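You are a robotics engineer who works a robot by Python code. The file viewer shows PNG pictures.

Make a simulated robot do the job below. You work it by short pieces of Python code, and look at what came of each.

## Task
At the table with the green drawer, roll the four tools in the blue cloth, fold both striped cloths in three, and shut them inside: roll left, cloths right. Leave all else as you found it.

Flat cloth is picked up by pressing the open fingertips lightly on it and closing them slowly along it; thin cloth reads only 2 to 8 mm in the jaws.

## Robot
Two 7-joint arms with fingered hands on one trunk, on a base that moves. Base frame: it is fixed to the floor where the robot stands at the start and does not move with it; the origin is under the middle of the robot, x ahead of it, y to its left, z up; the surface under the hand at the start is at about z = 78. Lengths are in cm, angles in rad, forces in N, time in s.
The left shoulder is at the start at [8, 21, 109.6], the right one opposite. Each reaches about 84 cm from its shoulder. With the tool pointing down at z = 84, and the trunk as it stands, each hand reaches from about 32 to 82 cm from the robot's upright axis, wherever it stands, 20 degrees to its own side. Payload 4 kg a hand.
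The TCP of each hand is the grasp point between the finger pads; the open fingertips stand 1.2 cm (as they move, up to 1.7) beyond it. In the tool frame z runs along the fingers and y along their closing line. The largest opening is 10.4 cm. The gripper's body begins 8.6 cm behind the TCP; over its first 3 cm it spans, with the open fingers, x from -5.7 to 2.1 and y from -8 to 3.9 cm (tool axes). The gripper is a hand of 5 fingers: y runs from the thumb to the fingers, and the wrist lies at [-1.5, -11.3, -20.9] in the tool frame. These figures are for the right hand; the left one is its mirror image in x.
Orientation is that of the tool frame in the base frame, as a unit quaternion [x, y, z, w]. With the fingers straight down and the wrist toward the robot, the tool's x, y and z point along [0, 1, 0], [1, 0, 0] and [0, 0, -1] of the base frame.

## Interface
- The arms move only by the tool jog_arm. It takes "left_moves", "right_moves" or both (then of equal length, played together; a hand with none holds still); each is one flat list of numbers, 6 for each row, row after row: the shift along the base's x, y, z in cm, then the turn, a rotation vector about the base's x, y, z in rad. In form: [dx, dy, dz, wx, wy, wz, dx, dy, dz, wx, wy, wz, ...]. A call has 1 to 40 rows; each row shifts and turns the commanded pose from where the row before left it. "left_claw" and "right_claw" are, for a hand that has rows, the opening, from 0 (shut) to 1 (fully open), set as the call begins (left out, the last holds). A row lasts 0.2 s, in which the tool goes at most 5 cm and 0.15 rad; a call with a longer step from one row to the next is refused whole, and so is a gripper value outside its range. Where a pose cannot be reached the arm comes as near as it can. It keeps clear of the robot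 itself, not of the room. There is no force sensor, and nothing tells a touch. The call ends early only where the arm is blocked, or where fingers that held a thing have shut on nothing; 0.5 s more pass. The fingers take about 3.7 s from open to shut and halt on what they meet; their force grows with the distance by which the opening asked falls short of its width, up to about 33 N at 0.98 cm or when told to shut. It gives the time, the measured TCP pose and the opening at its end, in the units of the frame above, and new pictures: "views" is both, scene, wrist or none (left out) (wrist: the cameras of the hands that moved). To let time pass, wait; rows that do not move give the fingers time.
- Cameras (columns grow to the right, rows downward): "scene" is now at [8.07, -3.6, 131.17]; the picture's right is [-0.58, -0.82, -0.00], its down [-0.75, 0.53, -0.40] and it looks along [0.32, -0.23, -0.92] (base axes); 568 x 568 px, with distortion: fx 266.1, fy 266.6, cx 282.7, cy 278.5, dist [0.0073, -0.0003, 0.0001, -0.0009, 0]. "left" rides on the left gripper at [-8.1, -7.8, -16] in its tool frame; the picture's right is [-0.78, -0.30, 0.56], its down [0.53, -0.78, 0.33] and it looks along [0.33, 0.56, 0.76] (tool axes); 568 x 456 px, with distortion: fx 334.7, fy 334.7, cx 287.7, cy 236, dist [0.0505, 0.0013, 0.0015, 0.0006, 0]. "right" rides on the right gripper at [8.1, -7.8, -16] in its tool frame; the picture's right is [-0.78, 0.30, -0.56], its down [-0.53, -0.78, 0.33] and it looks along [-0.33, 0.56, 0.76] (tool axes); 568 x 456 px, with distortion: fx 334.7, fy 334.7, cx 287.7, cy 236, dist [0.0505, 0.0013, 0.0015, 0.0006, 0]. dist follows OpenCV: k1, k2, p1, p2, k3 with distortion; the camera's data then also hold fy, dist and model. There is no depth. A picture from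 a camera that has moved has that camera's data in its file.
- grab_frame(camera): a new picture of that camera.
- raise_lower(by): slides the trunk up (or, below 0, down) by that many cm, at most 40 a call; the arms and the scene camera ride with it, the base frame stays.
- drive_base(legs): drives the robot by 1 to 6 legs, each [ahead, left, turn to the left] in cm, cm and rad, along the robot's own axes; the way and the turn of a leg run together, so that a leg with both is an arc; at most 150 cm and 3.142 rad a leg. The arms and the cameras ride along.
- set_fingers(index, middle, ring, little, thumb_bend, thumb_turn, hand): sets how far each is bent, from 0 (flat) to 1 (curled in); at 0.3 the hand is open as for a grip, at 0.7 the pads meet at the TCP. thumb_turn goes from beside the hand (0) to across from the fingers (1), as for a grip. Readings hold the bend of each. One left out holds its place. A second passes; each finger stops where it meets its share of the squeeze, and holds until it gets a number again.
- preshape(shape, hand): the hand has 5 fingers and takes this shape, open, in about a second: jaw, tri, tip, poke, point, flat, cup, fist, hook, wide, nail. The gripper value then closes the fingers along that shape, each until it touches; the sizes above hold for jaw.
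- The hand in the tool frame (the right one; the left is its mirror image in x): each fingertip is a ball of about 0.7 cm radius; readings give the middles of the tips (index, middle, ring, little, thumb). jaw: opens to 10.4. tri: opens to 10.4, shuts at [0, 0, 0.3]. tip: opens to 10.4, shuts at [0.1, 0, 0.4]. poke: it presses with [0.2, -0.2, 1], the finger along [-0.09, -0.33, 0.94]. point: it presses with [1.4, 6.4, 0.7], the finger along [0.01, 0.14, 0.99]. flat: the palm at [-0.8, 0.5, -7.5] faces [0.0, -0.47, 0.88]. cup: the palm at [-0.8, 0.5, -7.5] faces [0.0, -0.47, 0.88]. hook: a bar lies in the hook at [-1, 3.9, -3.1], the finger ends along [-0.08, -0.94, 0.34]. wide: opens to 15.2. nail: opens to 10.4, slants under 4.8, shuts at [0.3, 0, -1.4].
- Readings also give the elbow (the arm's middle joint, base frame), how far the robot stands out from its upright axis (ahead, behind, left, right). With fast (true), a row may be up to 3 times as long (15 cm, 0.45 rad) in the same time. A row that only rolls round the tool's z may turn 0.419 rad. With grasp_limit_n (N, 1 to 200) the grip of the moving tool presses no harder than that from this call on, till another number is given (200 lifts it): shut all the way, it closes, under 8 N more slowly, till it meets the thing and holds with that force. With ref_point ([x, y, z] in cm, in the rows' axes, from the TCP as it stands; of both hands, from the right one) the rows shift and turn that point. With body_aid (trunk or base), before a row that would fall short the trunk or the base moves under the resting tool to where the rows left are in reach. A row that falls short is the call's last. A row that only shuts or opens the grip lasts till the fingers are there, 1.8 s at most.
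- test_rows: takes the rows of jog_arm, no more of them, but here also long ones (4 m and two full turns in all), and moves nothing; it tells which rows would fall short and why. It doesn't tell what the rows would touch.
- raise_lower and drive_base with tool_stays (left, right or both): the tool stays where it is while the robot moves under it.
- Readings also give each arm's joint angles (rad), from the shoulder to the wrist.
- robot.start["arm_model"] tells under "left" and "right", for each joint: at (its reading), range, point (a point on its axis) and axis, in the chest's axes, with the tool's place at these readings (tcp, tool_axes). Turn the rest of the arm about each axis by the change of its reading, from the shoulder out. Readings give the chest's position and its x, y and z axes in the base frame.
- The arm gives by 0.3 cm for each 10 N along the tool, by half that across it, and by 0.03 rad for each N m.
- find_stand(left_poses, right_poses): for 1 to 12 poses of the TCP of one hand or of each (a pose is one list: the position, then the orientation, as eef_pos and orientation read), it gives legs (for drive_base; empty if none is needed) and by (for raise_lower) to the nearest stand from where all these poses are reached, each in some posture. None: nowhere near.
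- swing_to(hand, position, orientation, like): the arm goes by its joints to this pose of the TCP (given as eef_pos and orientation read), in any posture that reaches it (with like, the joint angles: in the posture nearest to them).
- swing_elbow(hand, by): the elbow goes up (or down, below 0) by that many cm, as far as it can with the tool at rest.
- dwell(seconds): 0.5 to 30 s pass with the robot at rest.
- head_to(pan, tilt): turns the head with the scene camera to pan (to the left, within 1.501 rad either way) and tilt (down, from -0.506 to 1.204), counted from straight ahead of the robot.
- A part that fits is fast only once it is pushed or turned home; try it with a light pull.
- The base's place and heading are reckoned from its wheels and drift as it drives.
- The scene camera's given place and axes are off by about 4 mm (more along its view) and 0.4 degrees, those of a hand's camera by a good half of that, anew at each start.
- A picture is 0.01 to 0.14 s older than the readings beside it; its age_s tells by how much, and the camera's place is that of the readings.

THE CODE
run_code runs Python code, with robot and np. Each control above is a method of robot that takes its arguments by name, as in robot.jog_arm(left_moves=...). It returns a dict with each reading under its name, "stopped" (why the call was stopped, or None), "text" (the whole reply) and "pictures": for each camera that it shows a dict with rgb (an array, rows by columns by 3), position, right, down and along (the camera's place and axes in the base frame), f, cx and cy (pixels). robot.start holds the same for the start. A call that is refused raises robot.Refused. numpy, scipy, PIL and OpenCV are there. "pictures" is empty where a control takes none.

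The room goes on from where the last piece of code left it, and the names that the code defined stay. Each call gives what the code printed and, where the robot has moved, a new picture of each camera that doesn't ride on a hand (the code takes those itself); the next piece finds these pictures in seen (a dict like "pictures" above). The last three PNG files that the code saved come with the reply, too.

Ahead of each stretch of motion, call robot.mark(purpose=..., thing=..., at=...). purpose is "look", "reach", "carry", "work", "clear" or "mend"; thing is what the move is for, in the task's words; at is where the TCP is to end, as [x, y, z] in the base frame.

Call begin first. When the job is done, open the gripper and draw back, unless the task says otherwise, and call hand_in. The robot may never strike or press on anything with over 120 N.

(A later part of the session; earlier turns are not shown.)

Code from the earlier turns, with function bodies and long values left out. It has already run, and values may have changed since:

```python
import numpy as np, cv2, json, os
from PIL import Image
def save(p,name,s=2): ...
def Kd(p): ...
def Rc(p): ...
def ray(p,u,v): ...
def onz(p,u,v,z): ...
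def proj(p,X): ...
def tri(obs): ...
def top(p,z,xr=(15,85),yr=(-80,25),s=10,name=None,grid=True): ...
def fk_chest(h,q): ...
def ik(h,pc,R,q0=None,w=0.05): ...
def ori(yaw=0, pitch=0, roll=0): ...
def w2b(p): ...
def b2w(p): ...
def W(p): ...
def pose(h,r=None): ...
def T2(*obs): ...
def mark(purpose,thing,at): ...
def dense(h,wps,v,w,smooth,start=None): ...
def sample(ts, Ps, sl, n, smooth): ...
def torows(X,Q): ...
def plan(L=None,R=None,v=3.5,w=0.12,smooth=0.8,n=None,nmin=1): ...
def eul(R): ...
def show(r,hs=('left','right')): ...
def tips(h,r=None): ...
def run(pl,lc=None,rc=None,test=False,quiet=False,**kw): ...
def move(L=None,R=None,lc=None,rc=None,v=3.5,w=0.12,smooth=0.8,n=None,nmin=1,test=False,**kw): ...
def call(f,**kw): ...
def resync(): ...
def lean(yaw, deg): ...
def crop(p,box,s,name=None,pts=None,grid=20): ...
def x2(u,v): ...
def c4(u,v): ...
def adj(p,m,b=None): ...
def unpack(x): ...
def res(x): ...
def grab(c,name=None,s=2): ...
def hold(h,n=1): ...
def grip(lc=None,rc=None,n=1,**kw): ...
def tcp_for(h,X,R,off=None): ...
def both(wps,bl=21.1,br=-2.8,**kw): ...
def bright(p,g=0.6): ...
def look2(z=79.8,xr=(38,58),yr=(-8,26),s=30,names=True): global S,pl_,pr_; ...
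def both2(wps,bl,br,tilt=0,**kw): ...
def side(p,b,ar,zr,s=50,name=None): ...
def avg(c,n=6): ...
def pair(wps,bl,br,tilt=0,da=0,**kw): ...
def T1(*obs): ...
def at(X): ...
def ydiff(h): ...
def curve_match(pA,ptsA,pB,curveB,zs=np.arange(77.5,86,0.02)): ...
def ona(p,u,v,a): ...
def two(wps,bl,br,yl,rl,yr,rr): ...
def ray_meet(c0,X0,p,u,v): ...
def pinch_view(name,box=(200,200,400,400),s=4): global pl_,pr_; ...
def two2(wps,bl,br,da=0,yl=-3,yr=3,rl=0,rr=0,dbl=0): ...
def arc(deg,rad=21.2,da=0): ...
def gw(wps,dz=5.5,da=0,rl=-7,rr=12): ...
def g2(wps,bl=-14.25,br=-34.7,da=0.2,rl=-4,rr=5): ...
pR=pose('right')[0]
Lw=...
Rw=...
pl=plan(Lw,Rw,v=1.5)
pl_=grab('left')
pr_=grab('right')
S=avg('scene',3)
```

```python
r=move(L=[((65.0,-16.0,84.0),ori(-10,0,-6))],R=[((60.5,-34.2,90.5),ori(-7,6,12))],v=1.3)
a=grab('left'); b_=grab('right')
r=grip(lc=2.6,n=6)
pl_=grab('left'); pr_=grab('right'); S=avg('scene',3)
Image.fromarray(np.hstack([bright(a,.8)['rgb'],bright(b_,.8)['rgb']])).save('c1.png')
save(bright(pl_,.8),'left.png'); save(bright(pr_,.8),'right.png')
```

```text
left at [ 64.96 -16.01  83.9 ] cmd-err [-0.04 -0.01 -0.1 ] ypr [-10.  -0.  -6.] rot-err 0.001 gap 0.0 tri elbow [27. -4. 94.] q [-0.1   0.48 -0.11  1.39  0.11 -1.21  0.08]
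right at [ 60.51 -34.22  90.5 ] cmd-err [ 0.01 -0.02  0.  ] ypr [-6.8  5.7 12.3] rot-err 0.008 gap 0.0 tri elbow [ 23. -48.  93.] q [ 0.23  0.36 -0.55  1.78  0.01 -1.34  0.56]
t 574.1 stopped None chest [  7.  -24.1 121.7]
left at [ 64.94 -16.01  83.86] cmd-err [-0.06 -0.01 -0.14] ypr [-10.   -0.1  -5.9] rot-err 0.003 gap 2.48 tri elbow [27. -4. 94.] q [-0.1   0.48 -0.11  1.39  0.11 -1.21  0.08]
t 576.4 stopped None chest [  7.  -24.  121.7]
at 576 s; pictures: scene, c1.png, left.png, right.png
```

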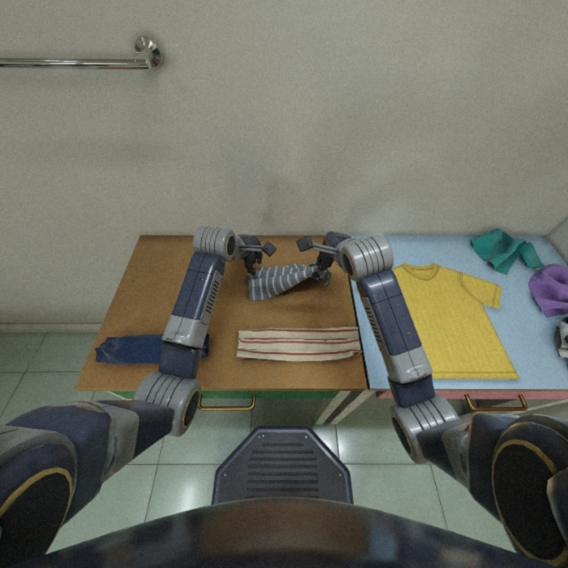

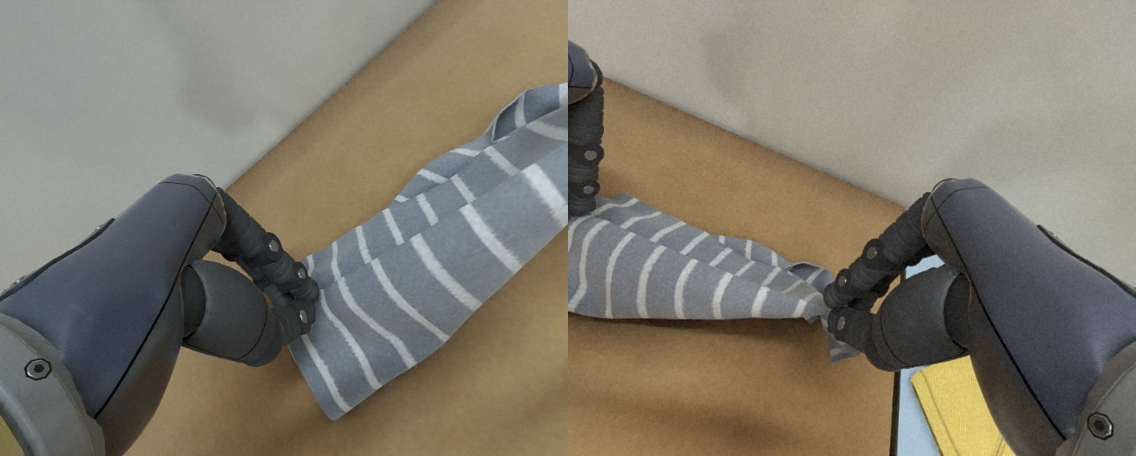

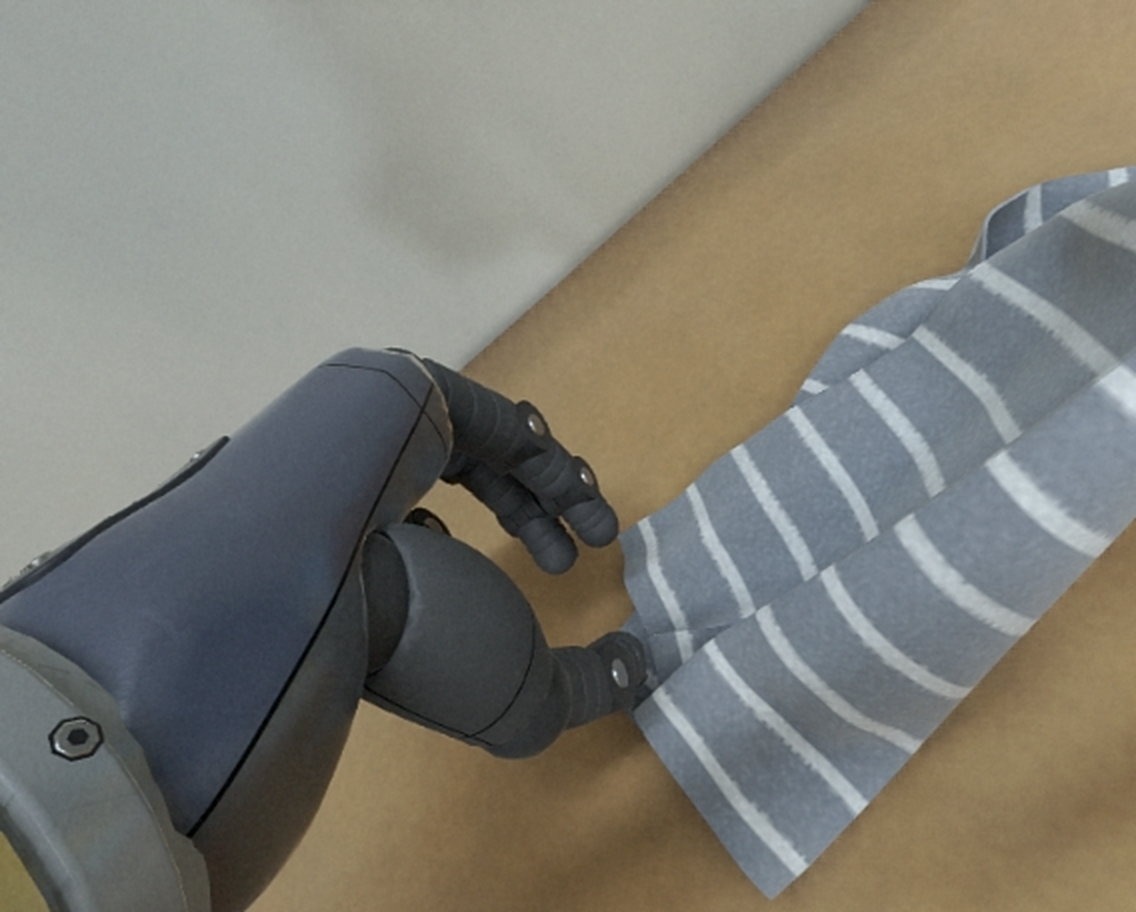

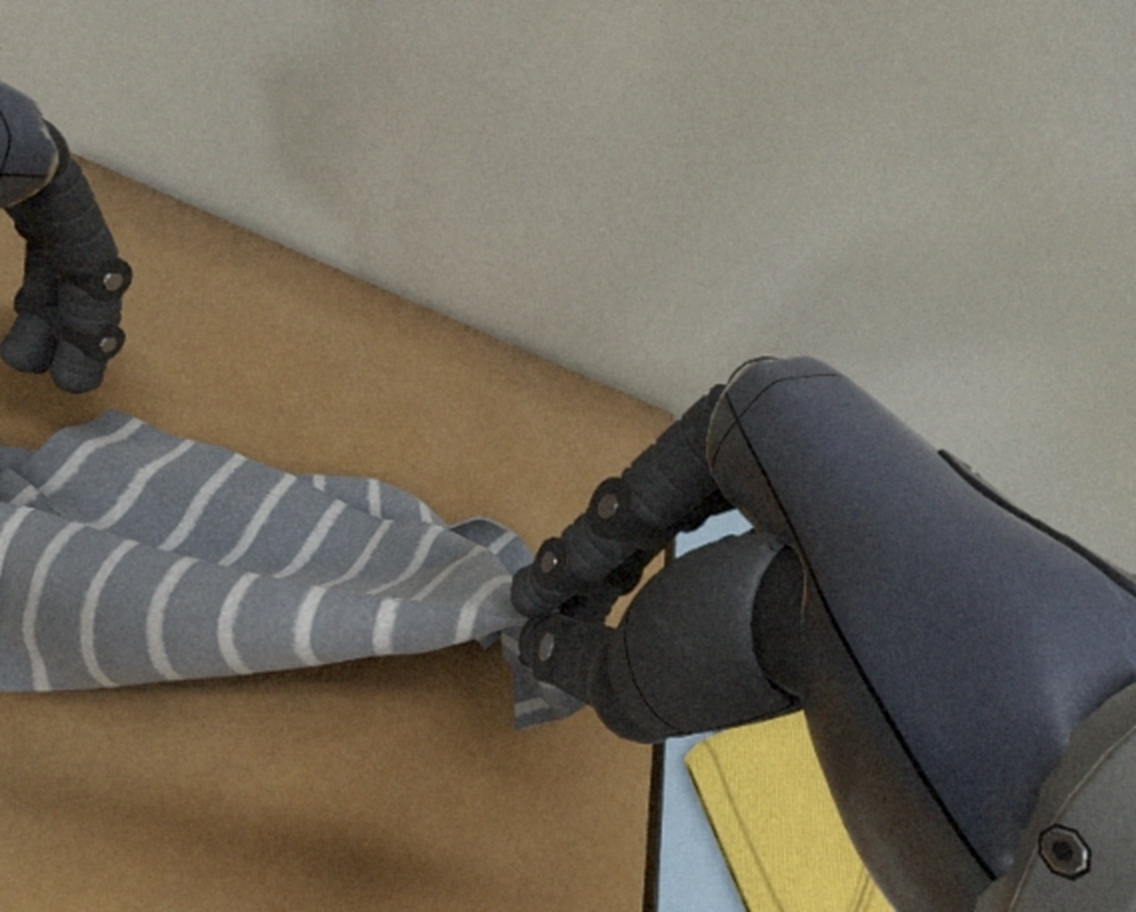

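```python
pl_=avg('left',4); pr_=avg('right',4); S=avg('scene',6)
print('P',T1((pl_,310,269),(pr_,55,205)))
print('s1 end',T1((pl_,322,260),(pr_,69,210)))
print('s2 end',T1((pl_,346,244),(pr_,95,221)))
print('s3 end',T1((pl_,369,224),(pr_,121,228)))
print('s4 end',T1((pl_,396,205),(pr_,146,238)))
print('crest1',T1((pl_,329,346),(pr_,13,254)))
print('crest2',T1((pl_,354,322),(pr_,39,262)))
print('crest3',T1((pl_,380,305),(pr_,65,271)))
print('crest4',T1((pl_,413,285),(pr_,94,280)))
print('crease s1',T1((pl_,402,435),(S,253,297.5)))
crop(bright(pl_,.7),(295,235,425,455),4,'c1.png',grid=10)
crop(bright(pr_,.7),(0,190,130,350),6,'c2.png',grid=10)
crop(bright(S,.7),(235,245,340,315),10,'c3.png',grid=10)
```

```text
P (array([ 68.97, -16.63,  77.94]), [[-0.5, -0.8], [-0.5, 0.7]])
s1 end (array([ 68.72, -17.88,  78.32]), [[-0.5, -0.8], [-0.5, 0.7]])
s2 end (array([ 68.44, -20.1 ,  78.43]), [[-0.4, -0.7], [-0.4, 0.6]])
s3 end (array([ 68.27, -22.32,  78.99]), [[-0.5, -0.8], [-0.4, 0.7]])
s4 end (array([ 67.97, -24.56,  79.26]), [[-0.5, -0.7], [-0.3, 0.6]])
crest1 (array([ 65.96, -13.35,  71.22]), [[-0.5, -8.3], [-8.9, 4.3]])
crest2 (array([ 65.28, -16.58,  73.47]), [[-1.1, -3.9], [-3.3, 2.6]])
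crest3 (array([ 64.6 , -19.2 ,  74.91]), [[-1.2, -3.2], [-2.5, 2.3]])
crest4 (array([ 63.75, -22.  ,  76.79]), [[-1.5, -3.6], [-2.4, 2.5]])
crease s1 (array([ 56.73, -16.02,  79.51]), [[-3.5, 1.4], [0.7, 0.2]])
at 576 s; pictures: c1.png, c2.png, c3.png
```

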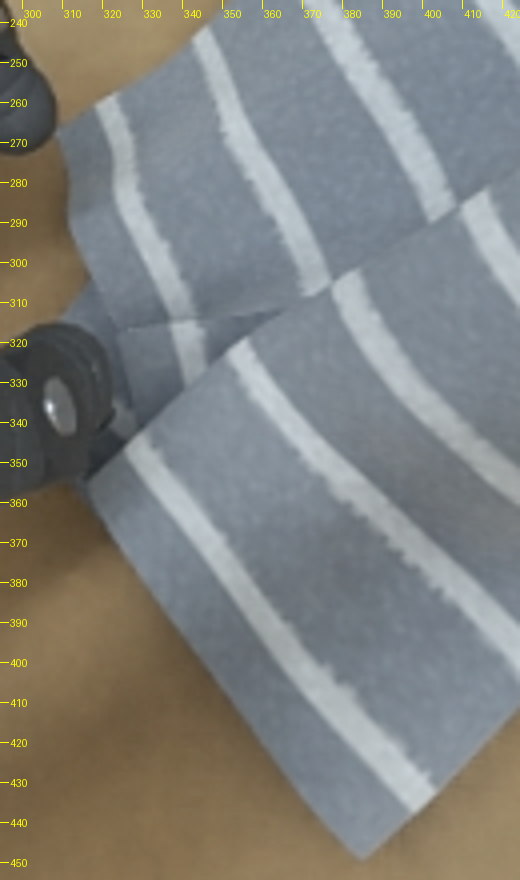

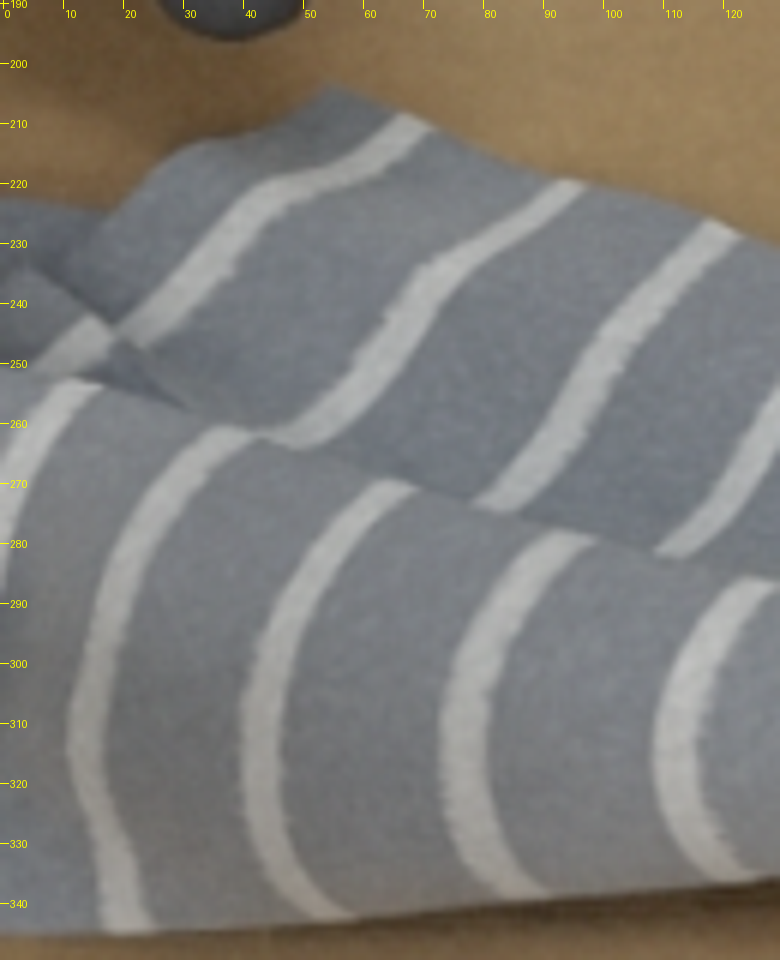

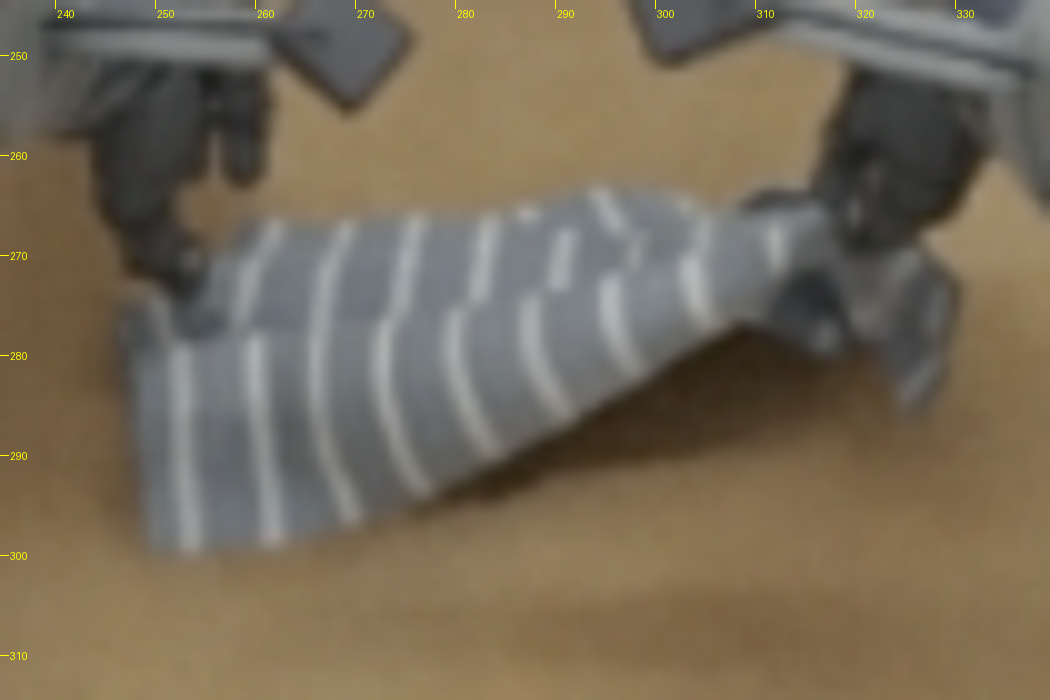

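```python
top(bright(pl_,.7),78.6,xr=(54,74),yr=(-32,-10),s=45,name='tl.png')
top(bright(pr_,.7),78.6,xr=(54,74),yr=(-32,-10),s=45,name='tr.png')
print(T1((pl_,341,314),(pr_,16,243)), T1((pl_,324,285),(pr_,42,222)), T1((pl_,354,322),(pr_,13,254)), T1((pl_,380,305),(pr_,39,262)))
```

```text
(array([ 63.52, -17.22,  80.51]), [[-0.2, -0.6], [-0.5, 0.4]]) (array([ 66.59, -17.04,  78.9 ]), [[-0.1, -0.2], [-0.2, 0.2]]) (array([ 62.47, -17.71,  80.99]), [[-0.3, -0.8], [-0.6, 0.5]]) (array([ 62.06, -19.62,  81.9 ]), [[-0.2, -0.6], [-0.5, 0.4]])
at 576 s; pictures: tl.png, tr.png
```

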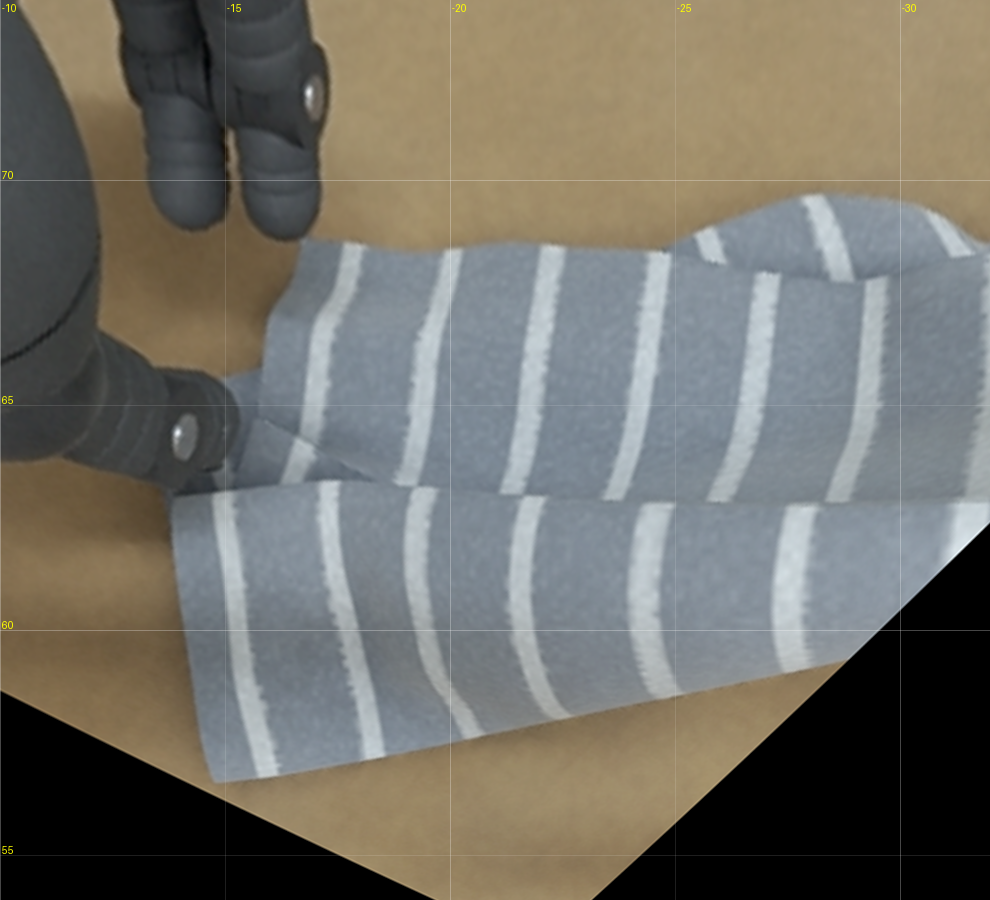

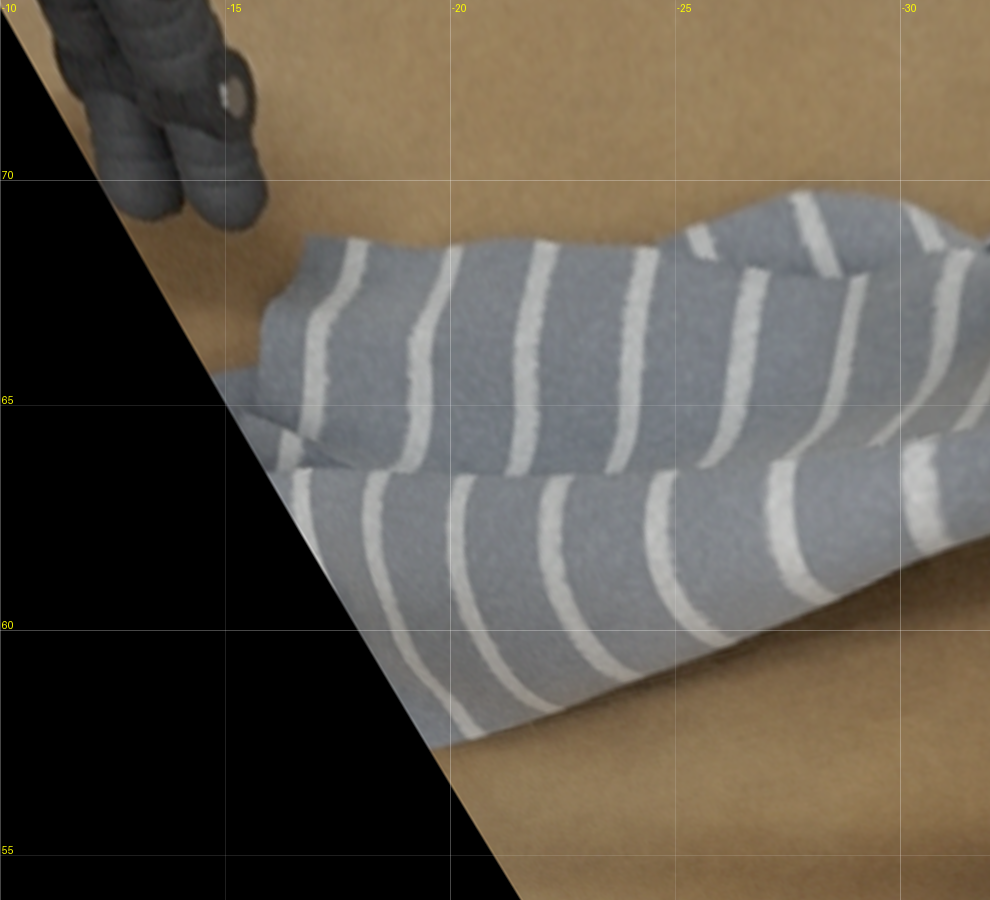

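```python
RL1=ori(-4,-1,-4)
mark('mend','grey striped cloth',(66.6,-17.8,78.85))
r=move(L=[((66.6,-17.7,82),RL1,0.9),((66.55,-17.8,78.85),RL1,1.0)],lc=1.8)
print(tips('left'))
a=grab('left')
r=grip(lc=0,n=6,grasp_limit_n=7); print(ydiff('left'),ydiff('right'))
pl_=grab('left'); pr_=grab('right')
A=crop(bright(a,.75),(220,200,400,380),3); B=crop(bright(pl_,.75),(220,200,400,380),3)
Image.fromarray(np.hstack([np.array(A),np.array(B)])).save('c1.png')
crop(bright(pr_,.7),(0,130,160,330),5,'c2.png',grid=10)
```

```text
left at [ 66.6  -17.8   79.34] cmd-err [0.05 0.   0.49] ypr [-4.2 -0.8 -4.2] rot-err 0.006 gap 1.89 tri elbow [28. -5. 95.] q [-0.18  0.51 -0.13  1.19 -0.02 -1.06  0.27]
t 578.7 stopped None chest [  6.8 -24.1 121.7]
[[ 68.14 -18.68  78.99]
 [ 68.19 -17.07  78.76]
 [ 66.17 -14.83  84.56]
 [ 66.22 -13.69  85.28]
 [ 64.79 -17.68  79.06]]
left at [ 66.61 -17.82  79.29] cmd-err [ 0.06 -0.02  0.44] ypr [-4.2 -0.8 -4.2] rot-err 0.006 gap 0.1 tri elbow [28. -5. 95.] q [-0.18  0.51 -0.13  1.19 -0.02 -1.06  0.27]
t 581.5 stopped None chest [  6.8 -24.1 121.7]
1.28 1.2
at 582 s; pictures: scene, c1.png, c2.png
```

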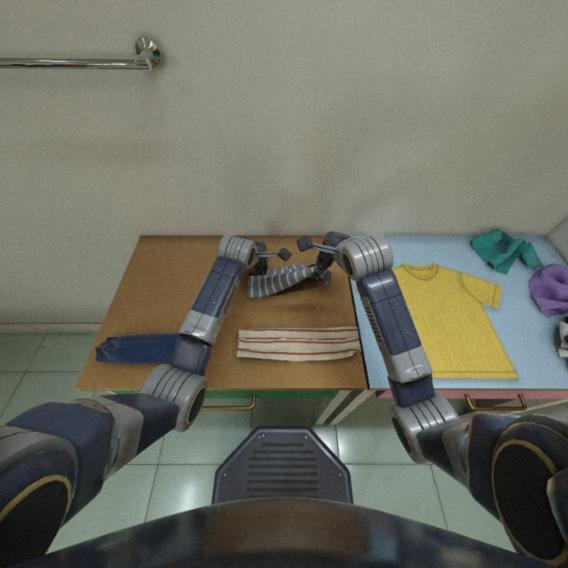

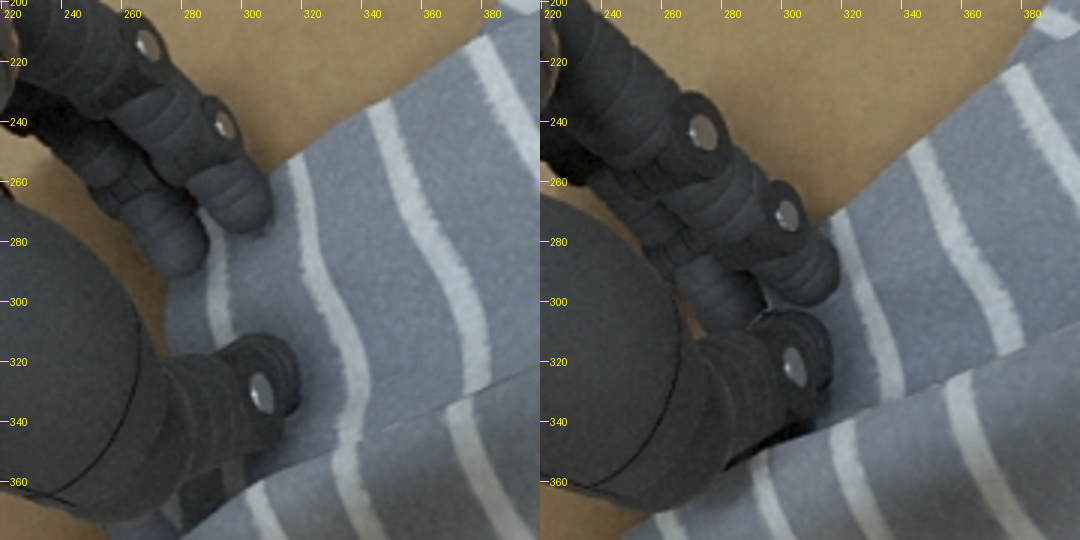

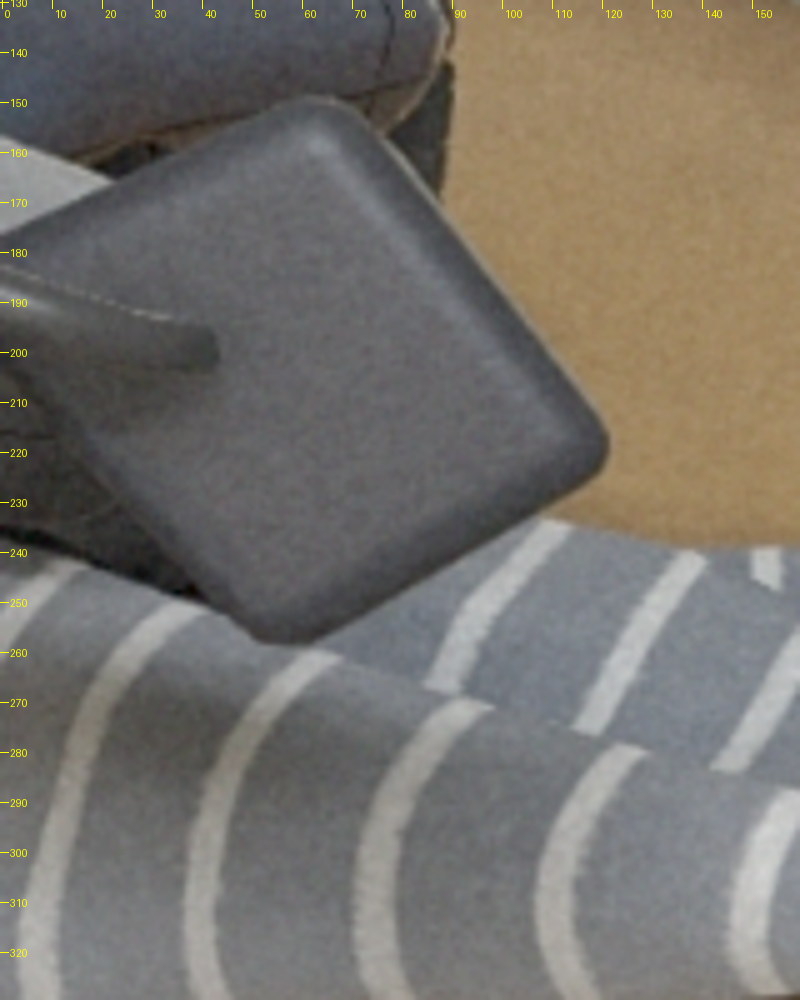

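```python
Lw=[((66.6,-17.4,82.5),ori(-4,0,-5),1.2),((66.2,-15.6,89),ori(-3,4,-6)),((65.3,-14.2,98),ori(-1,12,-6)),((64,-14,109.8),ori(0,22,-6))]
Rw=[((62.5,-34.4,95),ori(-3,8,12)),((64,-34.5,102.6),ori(0,15,12))]
pl=plan(Lw,Rw,v=2.2)
print(np.linalg.norm(pl['left'][0]-pl['right'][0],axis=1).round(1))
mark('mend','grey striped cloth',(64,-14,109.8))
r=run(pl); print(ydiff('left'),ydiff('right'))
pl_=grab('left'); pr_=grab('right'); S=avg('scene',3)
save(bright(pl_,.8),'left.png'); save(bright(pr_,.8),'right.png'); crop(bright(S,.8),(190,150,380,320),6,'c1.png')
```

```text
[21.  20.9 20.8 20.6 20.4 20.2 20.1 20.  20.  20.  20.1 20.2 20.3 20.4
 20.6 20.9 21.2 21.6 21.7]
left at [ 64.   -13.94 109.65] cmd-err [ 0.    0.06 -0.15] ypr [-0.2 21.9 -5.8] rot-err 0.006 gap 0.09 tri elbow [33. -6. 98.] q [-0.15  0.72 -0.11  1.9  -0.12 -1.6   0.27]
right at [ 63.99 -34.55 102.63] cmd-err [-0.01 -0.05  0.03] ypr [-0.3 14.8 12.1] rot-err 0.005 gap 0.0 tri elbow [ 31. -50.  97.] q [ 0.22  0.64 -0.5   1.84  0.16 -1.48  0.5 ]
t 585.5 stopped None chest [  7.  -24.1 121.6]
1.24 1.2
at 586 s; pictures: scene, left.png, right.png, c1.png
```

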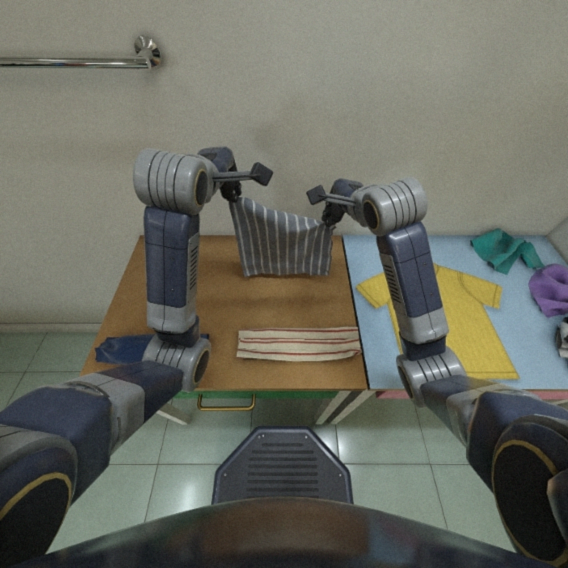

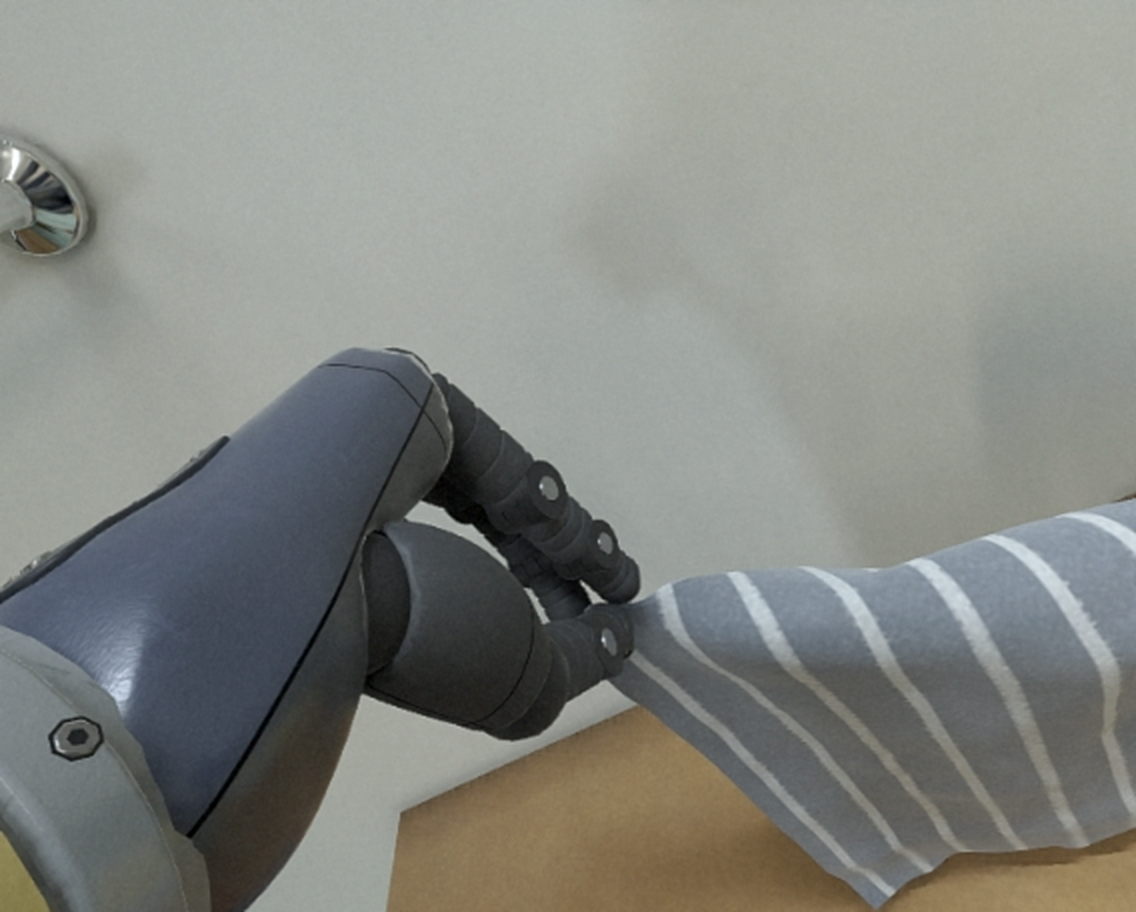

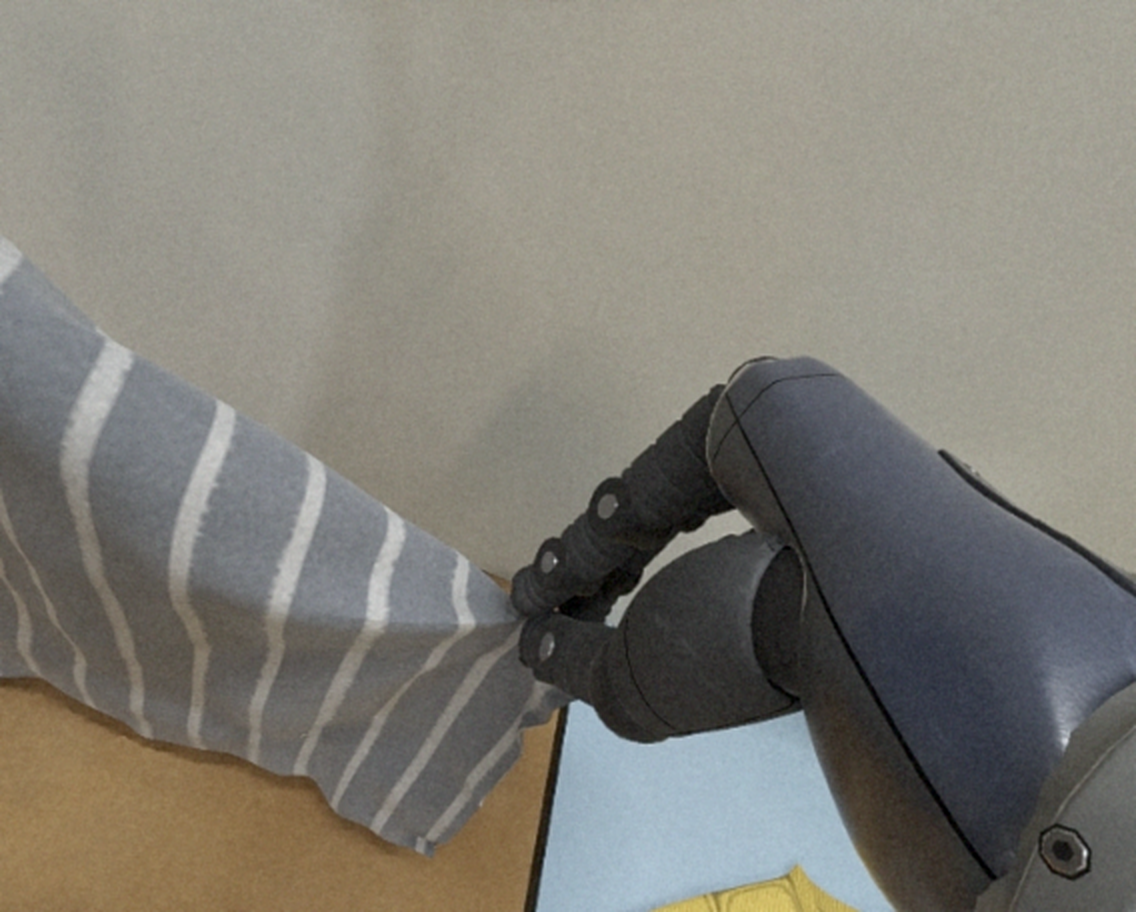

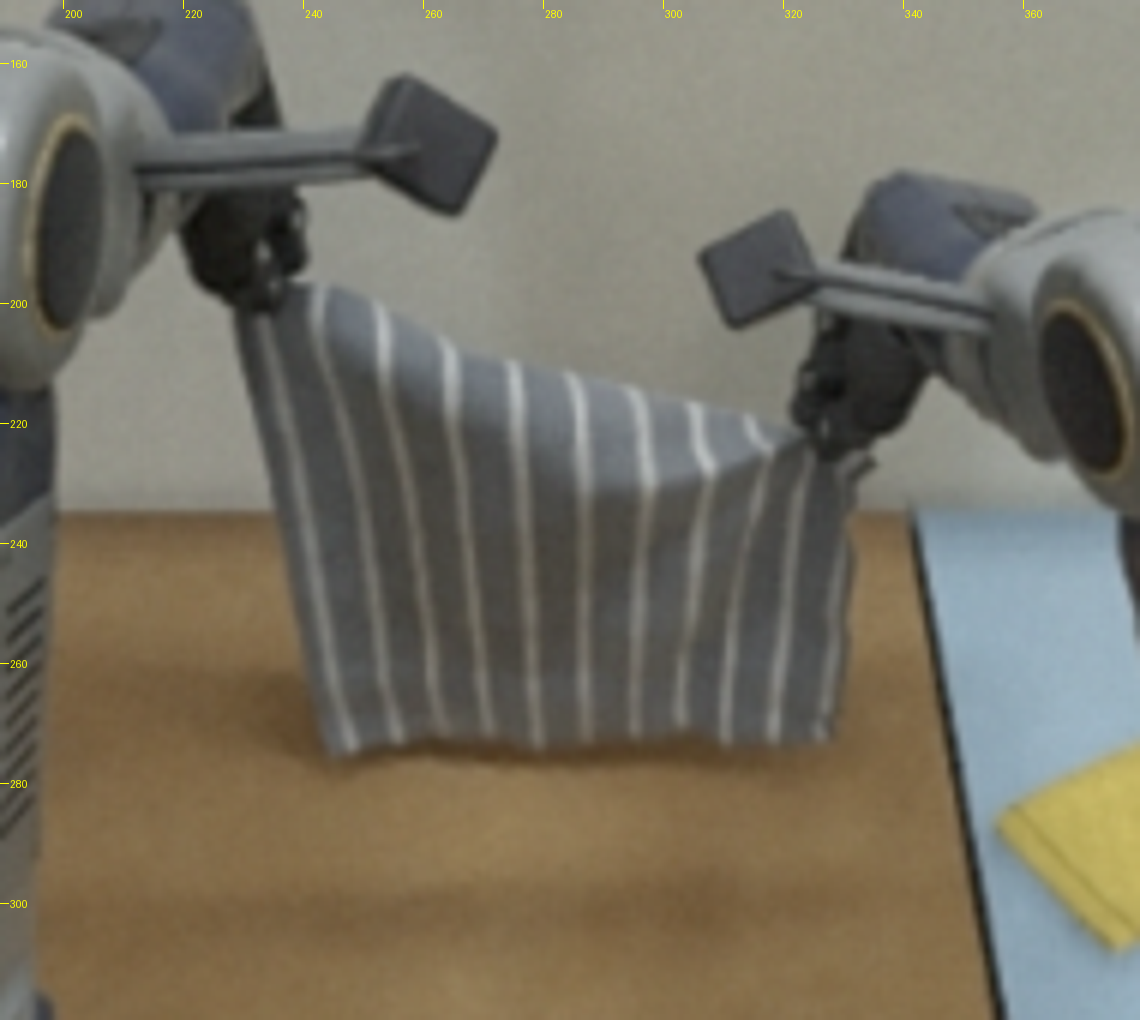

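```python
pl_=avg('left',3); pr_=avg('right',3); S=avg('scene',4)
sc={1:(248,274.5),2:(255.5,273.3),3:(262.8,271.5),4:(271,272.7),5:(279,274),6:(287,272.7),7:(295.5,272),8:(303.3,270.3),9:(310.7,273.5),10:(318.5,273.5),11:(326.3,273.3)}
ll={1:(443,449),2:(464,436),3:(477,426),4:(508,426),5:(540,423)}
rr={3:(20,339),4:(44,353),5:(73,368),6:(99,374),7:(127,380),8:(149,388),9:(167,404),10:(187,416),11:(212,425)}
for k in ll: print(k,T1((S,*sc[k]),(pl_,*ll[k])))
for k in rr: print(k,T1((S,*sc[k]),(pr_,*rr[k])))
```

```text
1 (array([ 65.25, -13.67,  78.91]), [[-0.2, -0.0], [0.5, -0.1]])
2 (array([ 65.93, -16.04,  78.58]), [[0.4, 0.0], [-1.0, 0.4]])
3 (array([ 66.31, -18.01,  78.98]), [[-0.5, 0.0], [1.5, -0.5]])
4 (array([ 65.32, -20.65,  79.7 ]), [[-0.3, 0.0], [0.8, -0.3]])
5 (array([ 64.83, -23.18,  79.74]), [[0.2, -0.0], [-0.4, 0.3]])
3 (array([ 65.75, -18.05,  80.01]), [[-0.7, -0.5], [1.6, 2.4]])
4 (array([ 65.18, -20.52,  80.15]), [[-0.7, -0.5], [1.8, 2.3]])
5 (array([ 65.03, -23.09,  79.48]), [[-0.1, -0.1], [0.4, 0.4]])
6 (array([ 64.95, -25.49,  80.24]), [[-0.1, -0.0], [0.3, 0.3]])
7 (array([ 65.18, -28.05,  80.26]), [[-0.1, -0.0], [0.3, 0.2]])
8 (array([ 64.5 , -30.24,  81.99]), [[-0.1, -0.0], [0.3, 0.1]])
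9 (array([ 63.96, -32.44,  81.14]), [[-0.1, -0.0], [0.3, 0.1]])
10 (array([ 63.19, -34.53,  82.18]), [[-0.2, 0.0], [0.6, 0.2]])
11 (array([ 63.  , -36.85,  82.56]), [[0.3, -0.0], [-0.7, -0.2]])
at 587 s; pictures: none, as the robot has not moved
```

```python
def g3(wps,bl=-14.0,br=-34.5,dz=8.0,rl=-6,rr=12):
    return [((a,bl,z),ori(0,p,rl)) for a,z,p in wps],[((a,br,z-dz),ori(0,p*0.7,rr)) for a,z,p in wps]
Lw,Rw=g3([(71,111,25),(75.5,109.8,26),(74.5,106.8,24),(69,102.8,18),(62.5,99.8,12),(58,96.5,8)])
move(L=Lw,R=Rw,v=2.0,test=True)
mark('work','grey striped cloth',(58,-14,96.5))
r=move(L=Lw,R=Rw,v=2.0); print(ydiff('left'),ydiff('right'))
pl_=grab('left'); pr_=grab('right'); S=avg('scene',3)
top(bright(pl_,.8),78.3,xr=(54,80),yr=(-42,-6),s=30,name='tl.png')
top(bright(pr_,.8),78.3,xr=(54,80),yr=(-42,-6),s=30,name='tr.png')
```

```text
19 rows: every row is in reach
left fingertips at the last pose, as now bent (base frame): [[49.4, -33.6, 96.1], [50.1, -32.0, 96.1], [49.5, -29.3, 102.4], [49.9, -28.1, 102.9], [48.6, -32.4, 96.0]]
right fingertips at the last pose, as now bent (base frame): [[43.0, -51.2, 88.3], [42.6, -52.8, 88.0], [40.6, -55.3, 94.3], [40.0, -56.5, 94.6], [41.8, -51.6, 88.1]]
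left at [ 57.93 -14.05  96.33] cmd-err [-0.07 -0.05 -0.17] ypr [ 0.   7.7 -6.2] rot-err 0.005 gap 0.09 tri elbow [24. -4. 93.] q [-0.16  0.39 -0.1   1.95 -0.08 -1.55  0.29]
right at [ 58.   -34.53  88.47] cmd-err [-0.   -0.03 -0.03] ypr [-0.1  5.6 12. ] rot-err 0.002 gap 0.0 tri elbow [ 20. -48.  92.] q [ 0.3   0.25 -0.54  1.83  0.09 -1.28  0.37]
t 591.4 stopped None chest [  7.  -24.  121.6]
1.24 1.2
at 591 s; pictures: scene, tl.png, tr.png
```

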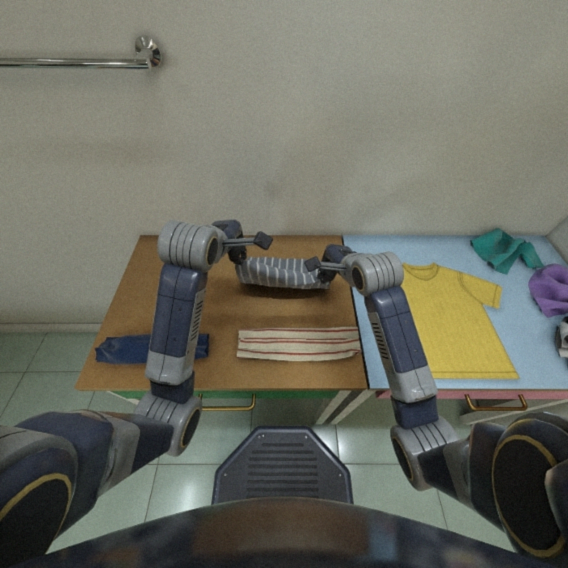

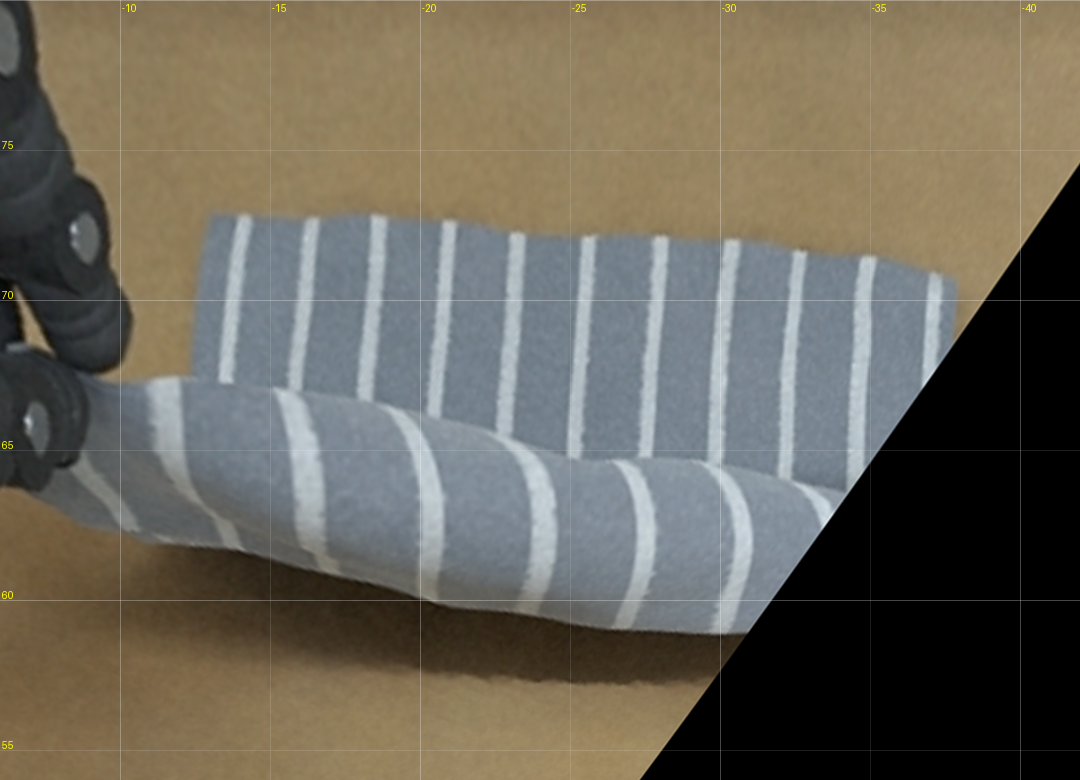

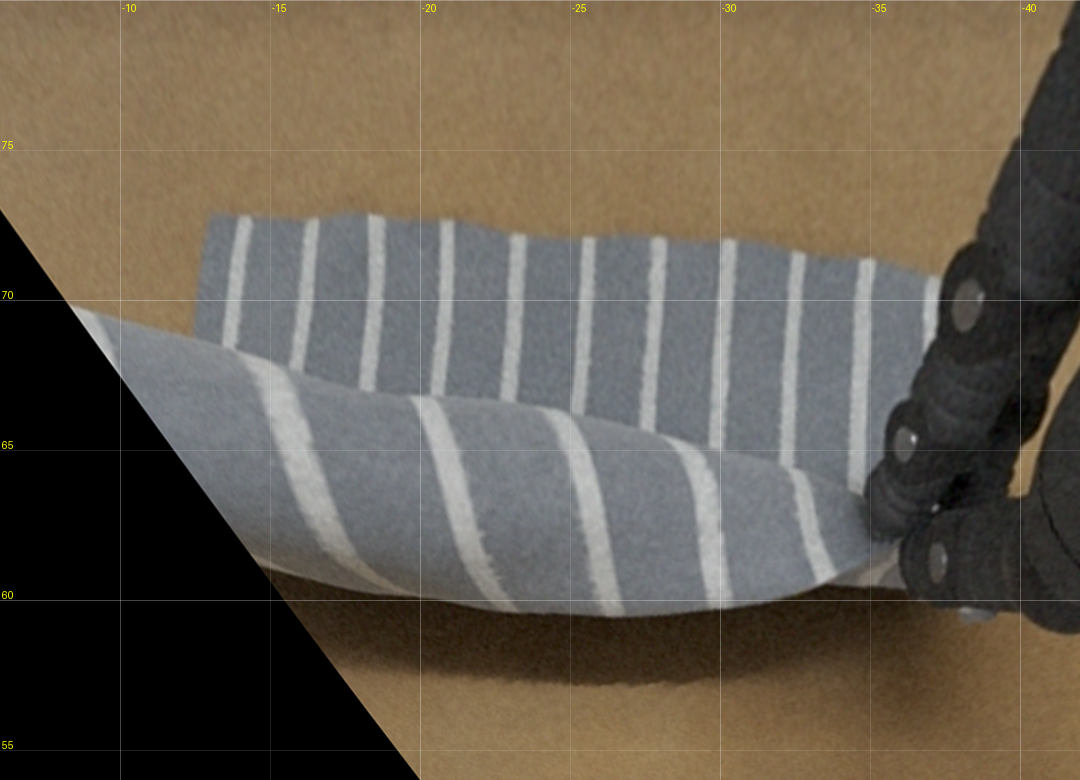

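```python
Lw=[((54.6,-13.6,92.9),ori(-2,6,-6)),((52.4,-13.3,89.6),ori(-3,3,-6)),((51.5,-13.2,87.6),ori(-3,0,-6))]
Rw=[((54.5,-34.4,85.0),ori(-2,12,11)),((52.0,-34.3,82.0),ori(-3,19,9)),((50.9,-34.2,80.3),ori(-3,22,8))]
move(L=Lw,R=Rw,v=1.5,test=True)
mark('work','grey striped cloth',(50.9,-34.2,80.3))
r=move(L=Lw,R=Rw,v=1.5); print(ydiff('left'),ydiff('right'))
pl_=grab('left'); pr_=grab('right'); S=avg('scene',3)
save(bright(pl_,.8),'left.png'); save(bright(pr_,.8),'right.png'); top(bright(S,.8),78.5,xr=(44,78),yr=(-42,-8),s=28,name='ts.png')
```

```text
10 rows: every row is in reach
left fingertips at the last pose, as now bent (base frame): [[43.5, -30.6, 87.3], [44.3, -29.0, 87.2], [44.7, -26.7, 93.7], [45.2, -25.5, 94.1], [42.7, -29.3, 87.3]]
right fingertips at the last pose, as now bent (base frame): [[36.6, -48.5, 80.0], [36.1, -50.1, 79.9], [32.4, -51.4, 85.8], [31.6, -52.4, 86.1], [35.4, -48.9, 79.5]]
left at [ 51.52 -13.16  87.46] cmd-err [ 0.02  0.04 -0.14] ypr [-2.9  0.1 -6. ] rot-err 0.003 gap 0.09 tri elbow [16. -3. 92.] q [-0.13  0.1  -0.1   1.99 -0.02 -1.43  0.22]
right at [ 50.9  -34.21  80.27] cmd-err [-0.   -0.01 -0.03] ypr [-2.8 22.1  8.3] rot-err 0.006 gap 0.0 tri elbow [  3. -42.  94.] q [ 0.32 -0.37 -0.53  1.85 -0.44 -0.51  0.47]
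t 593.8 stopped None chest [  6.9 -24.  121.6]
1.24 1.2
at 594 s; pictures: scene, left.png, right.png, ts.png
```

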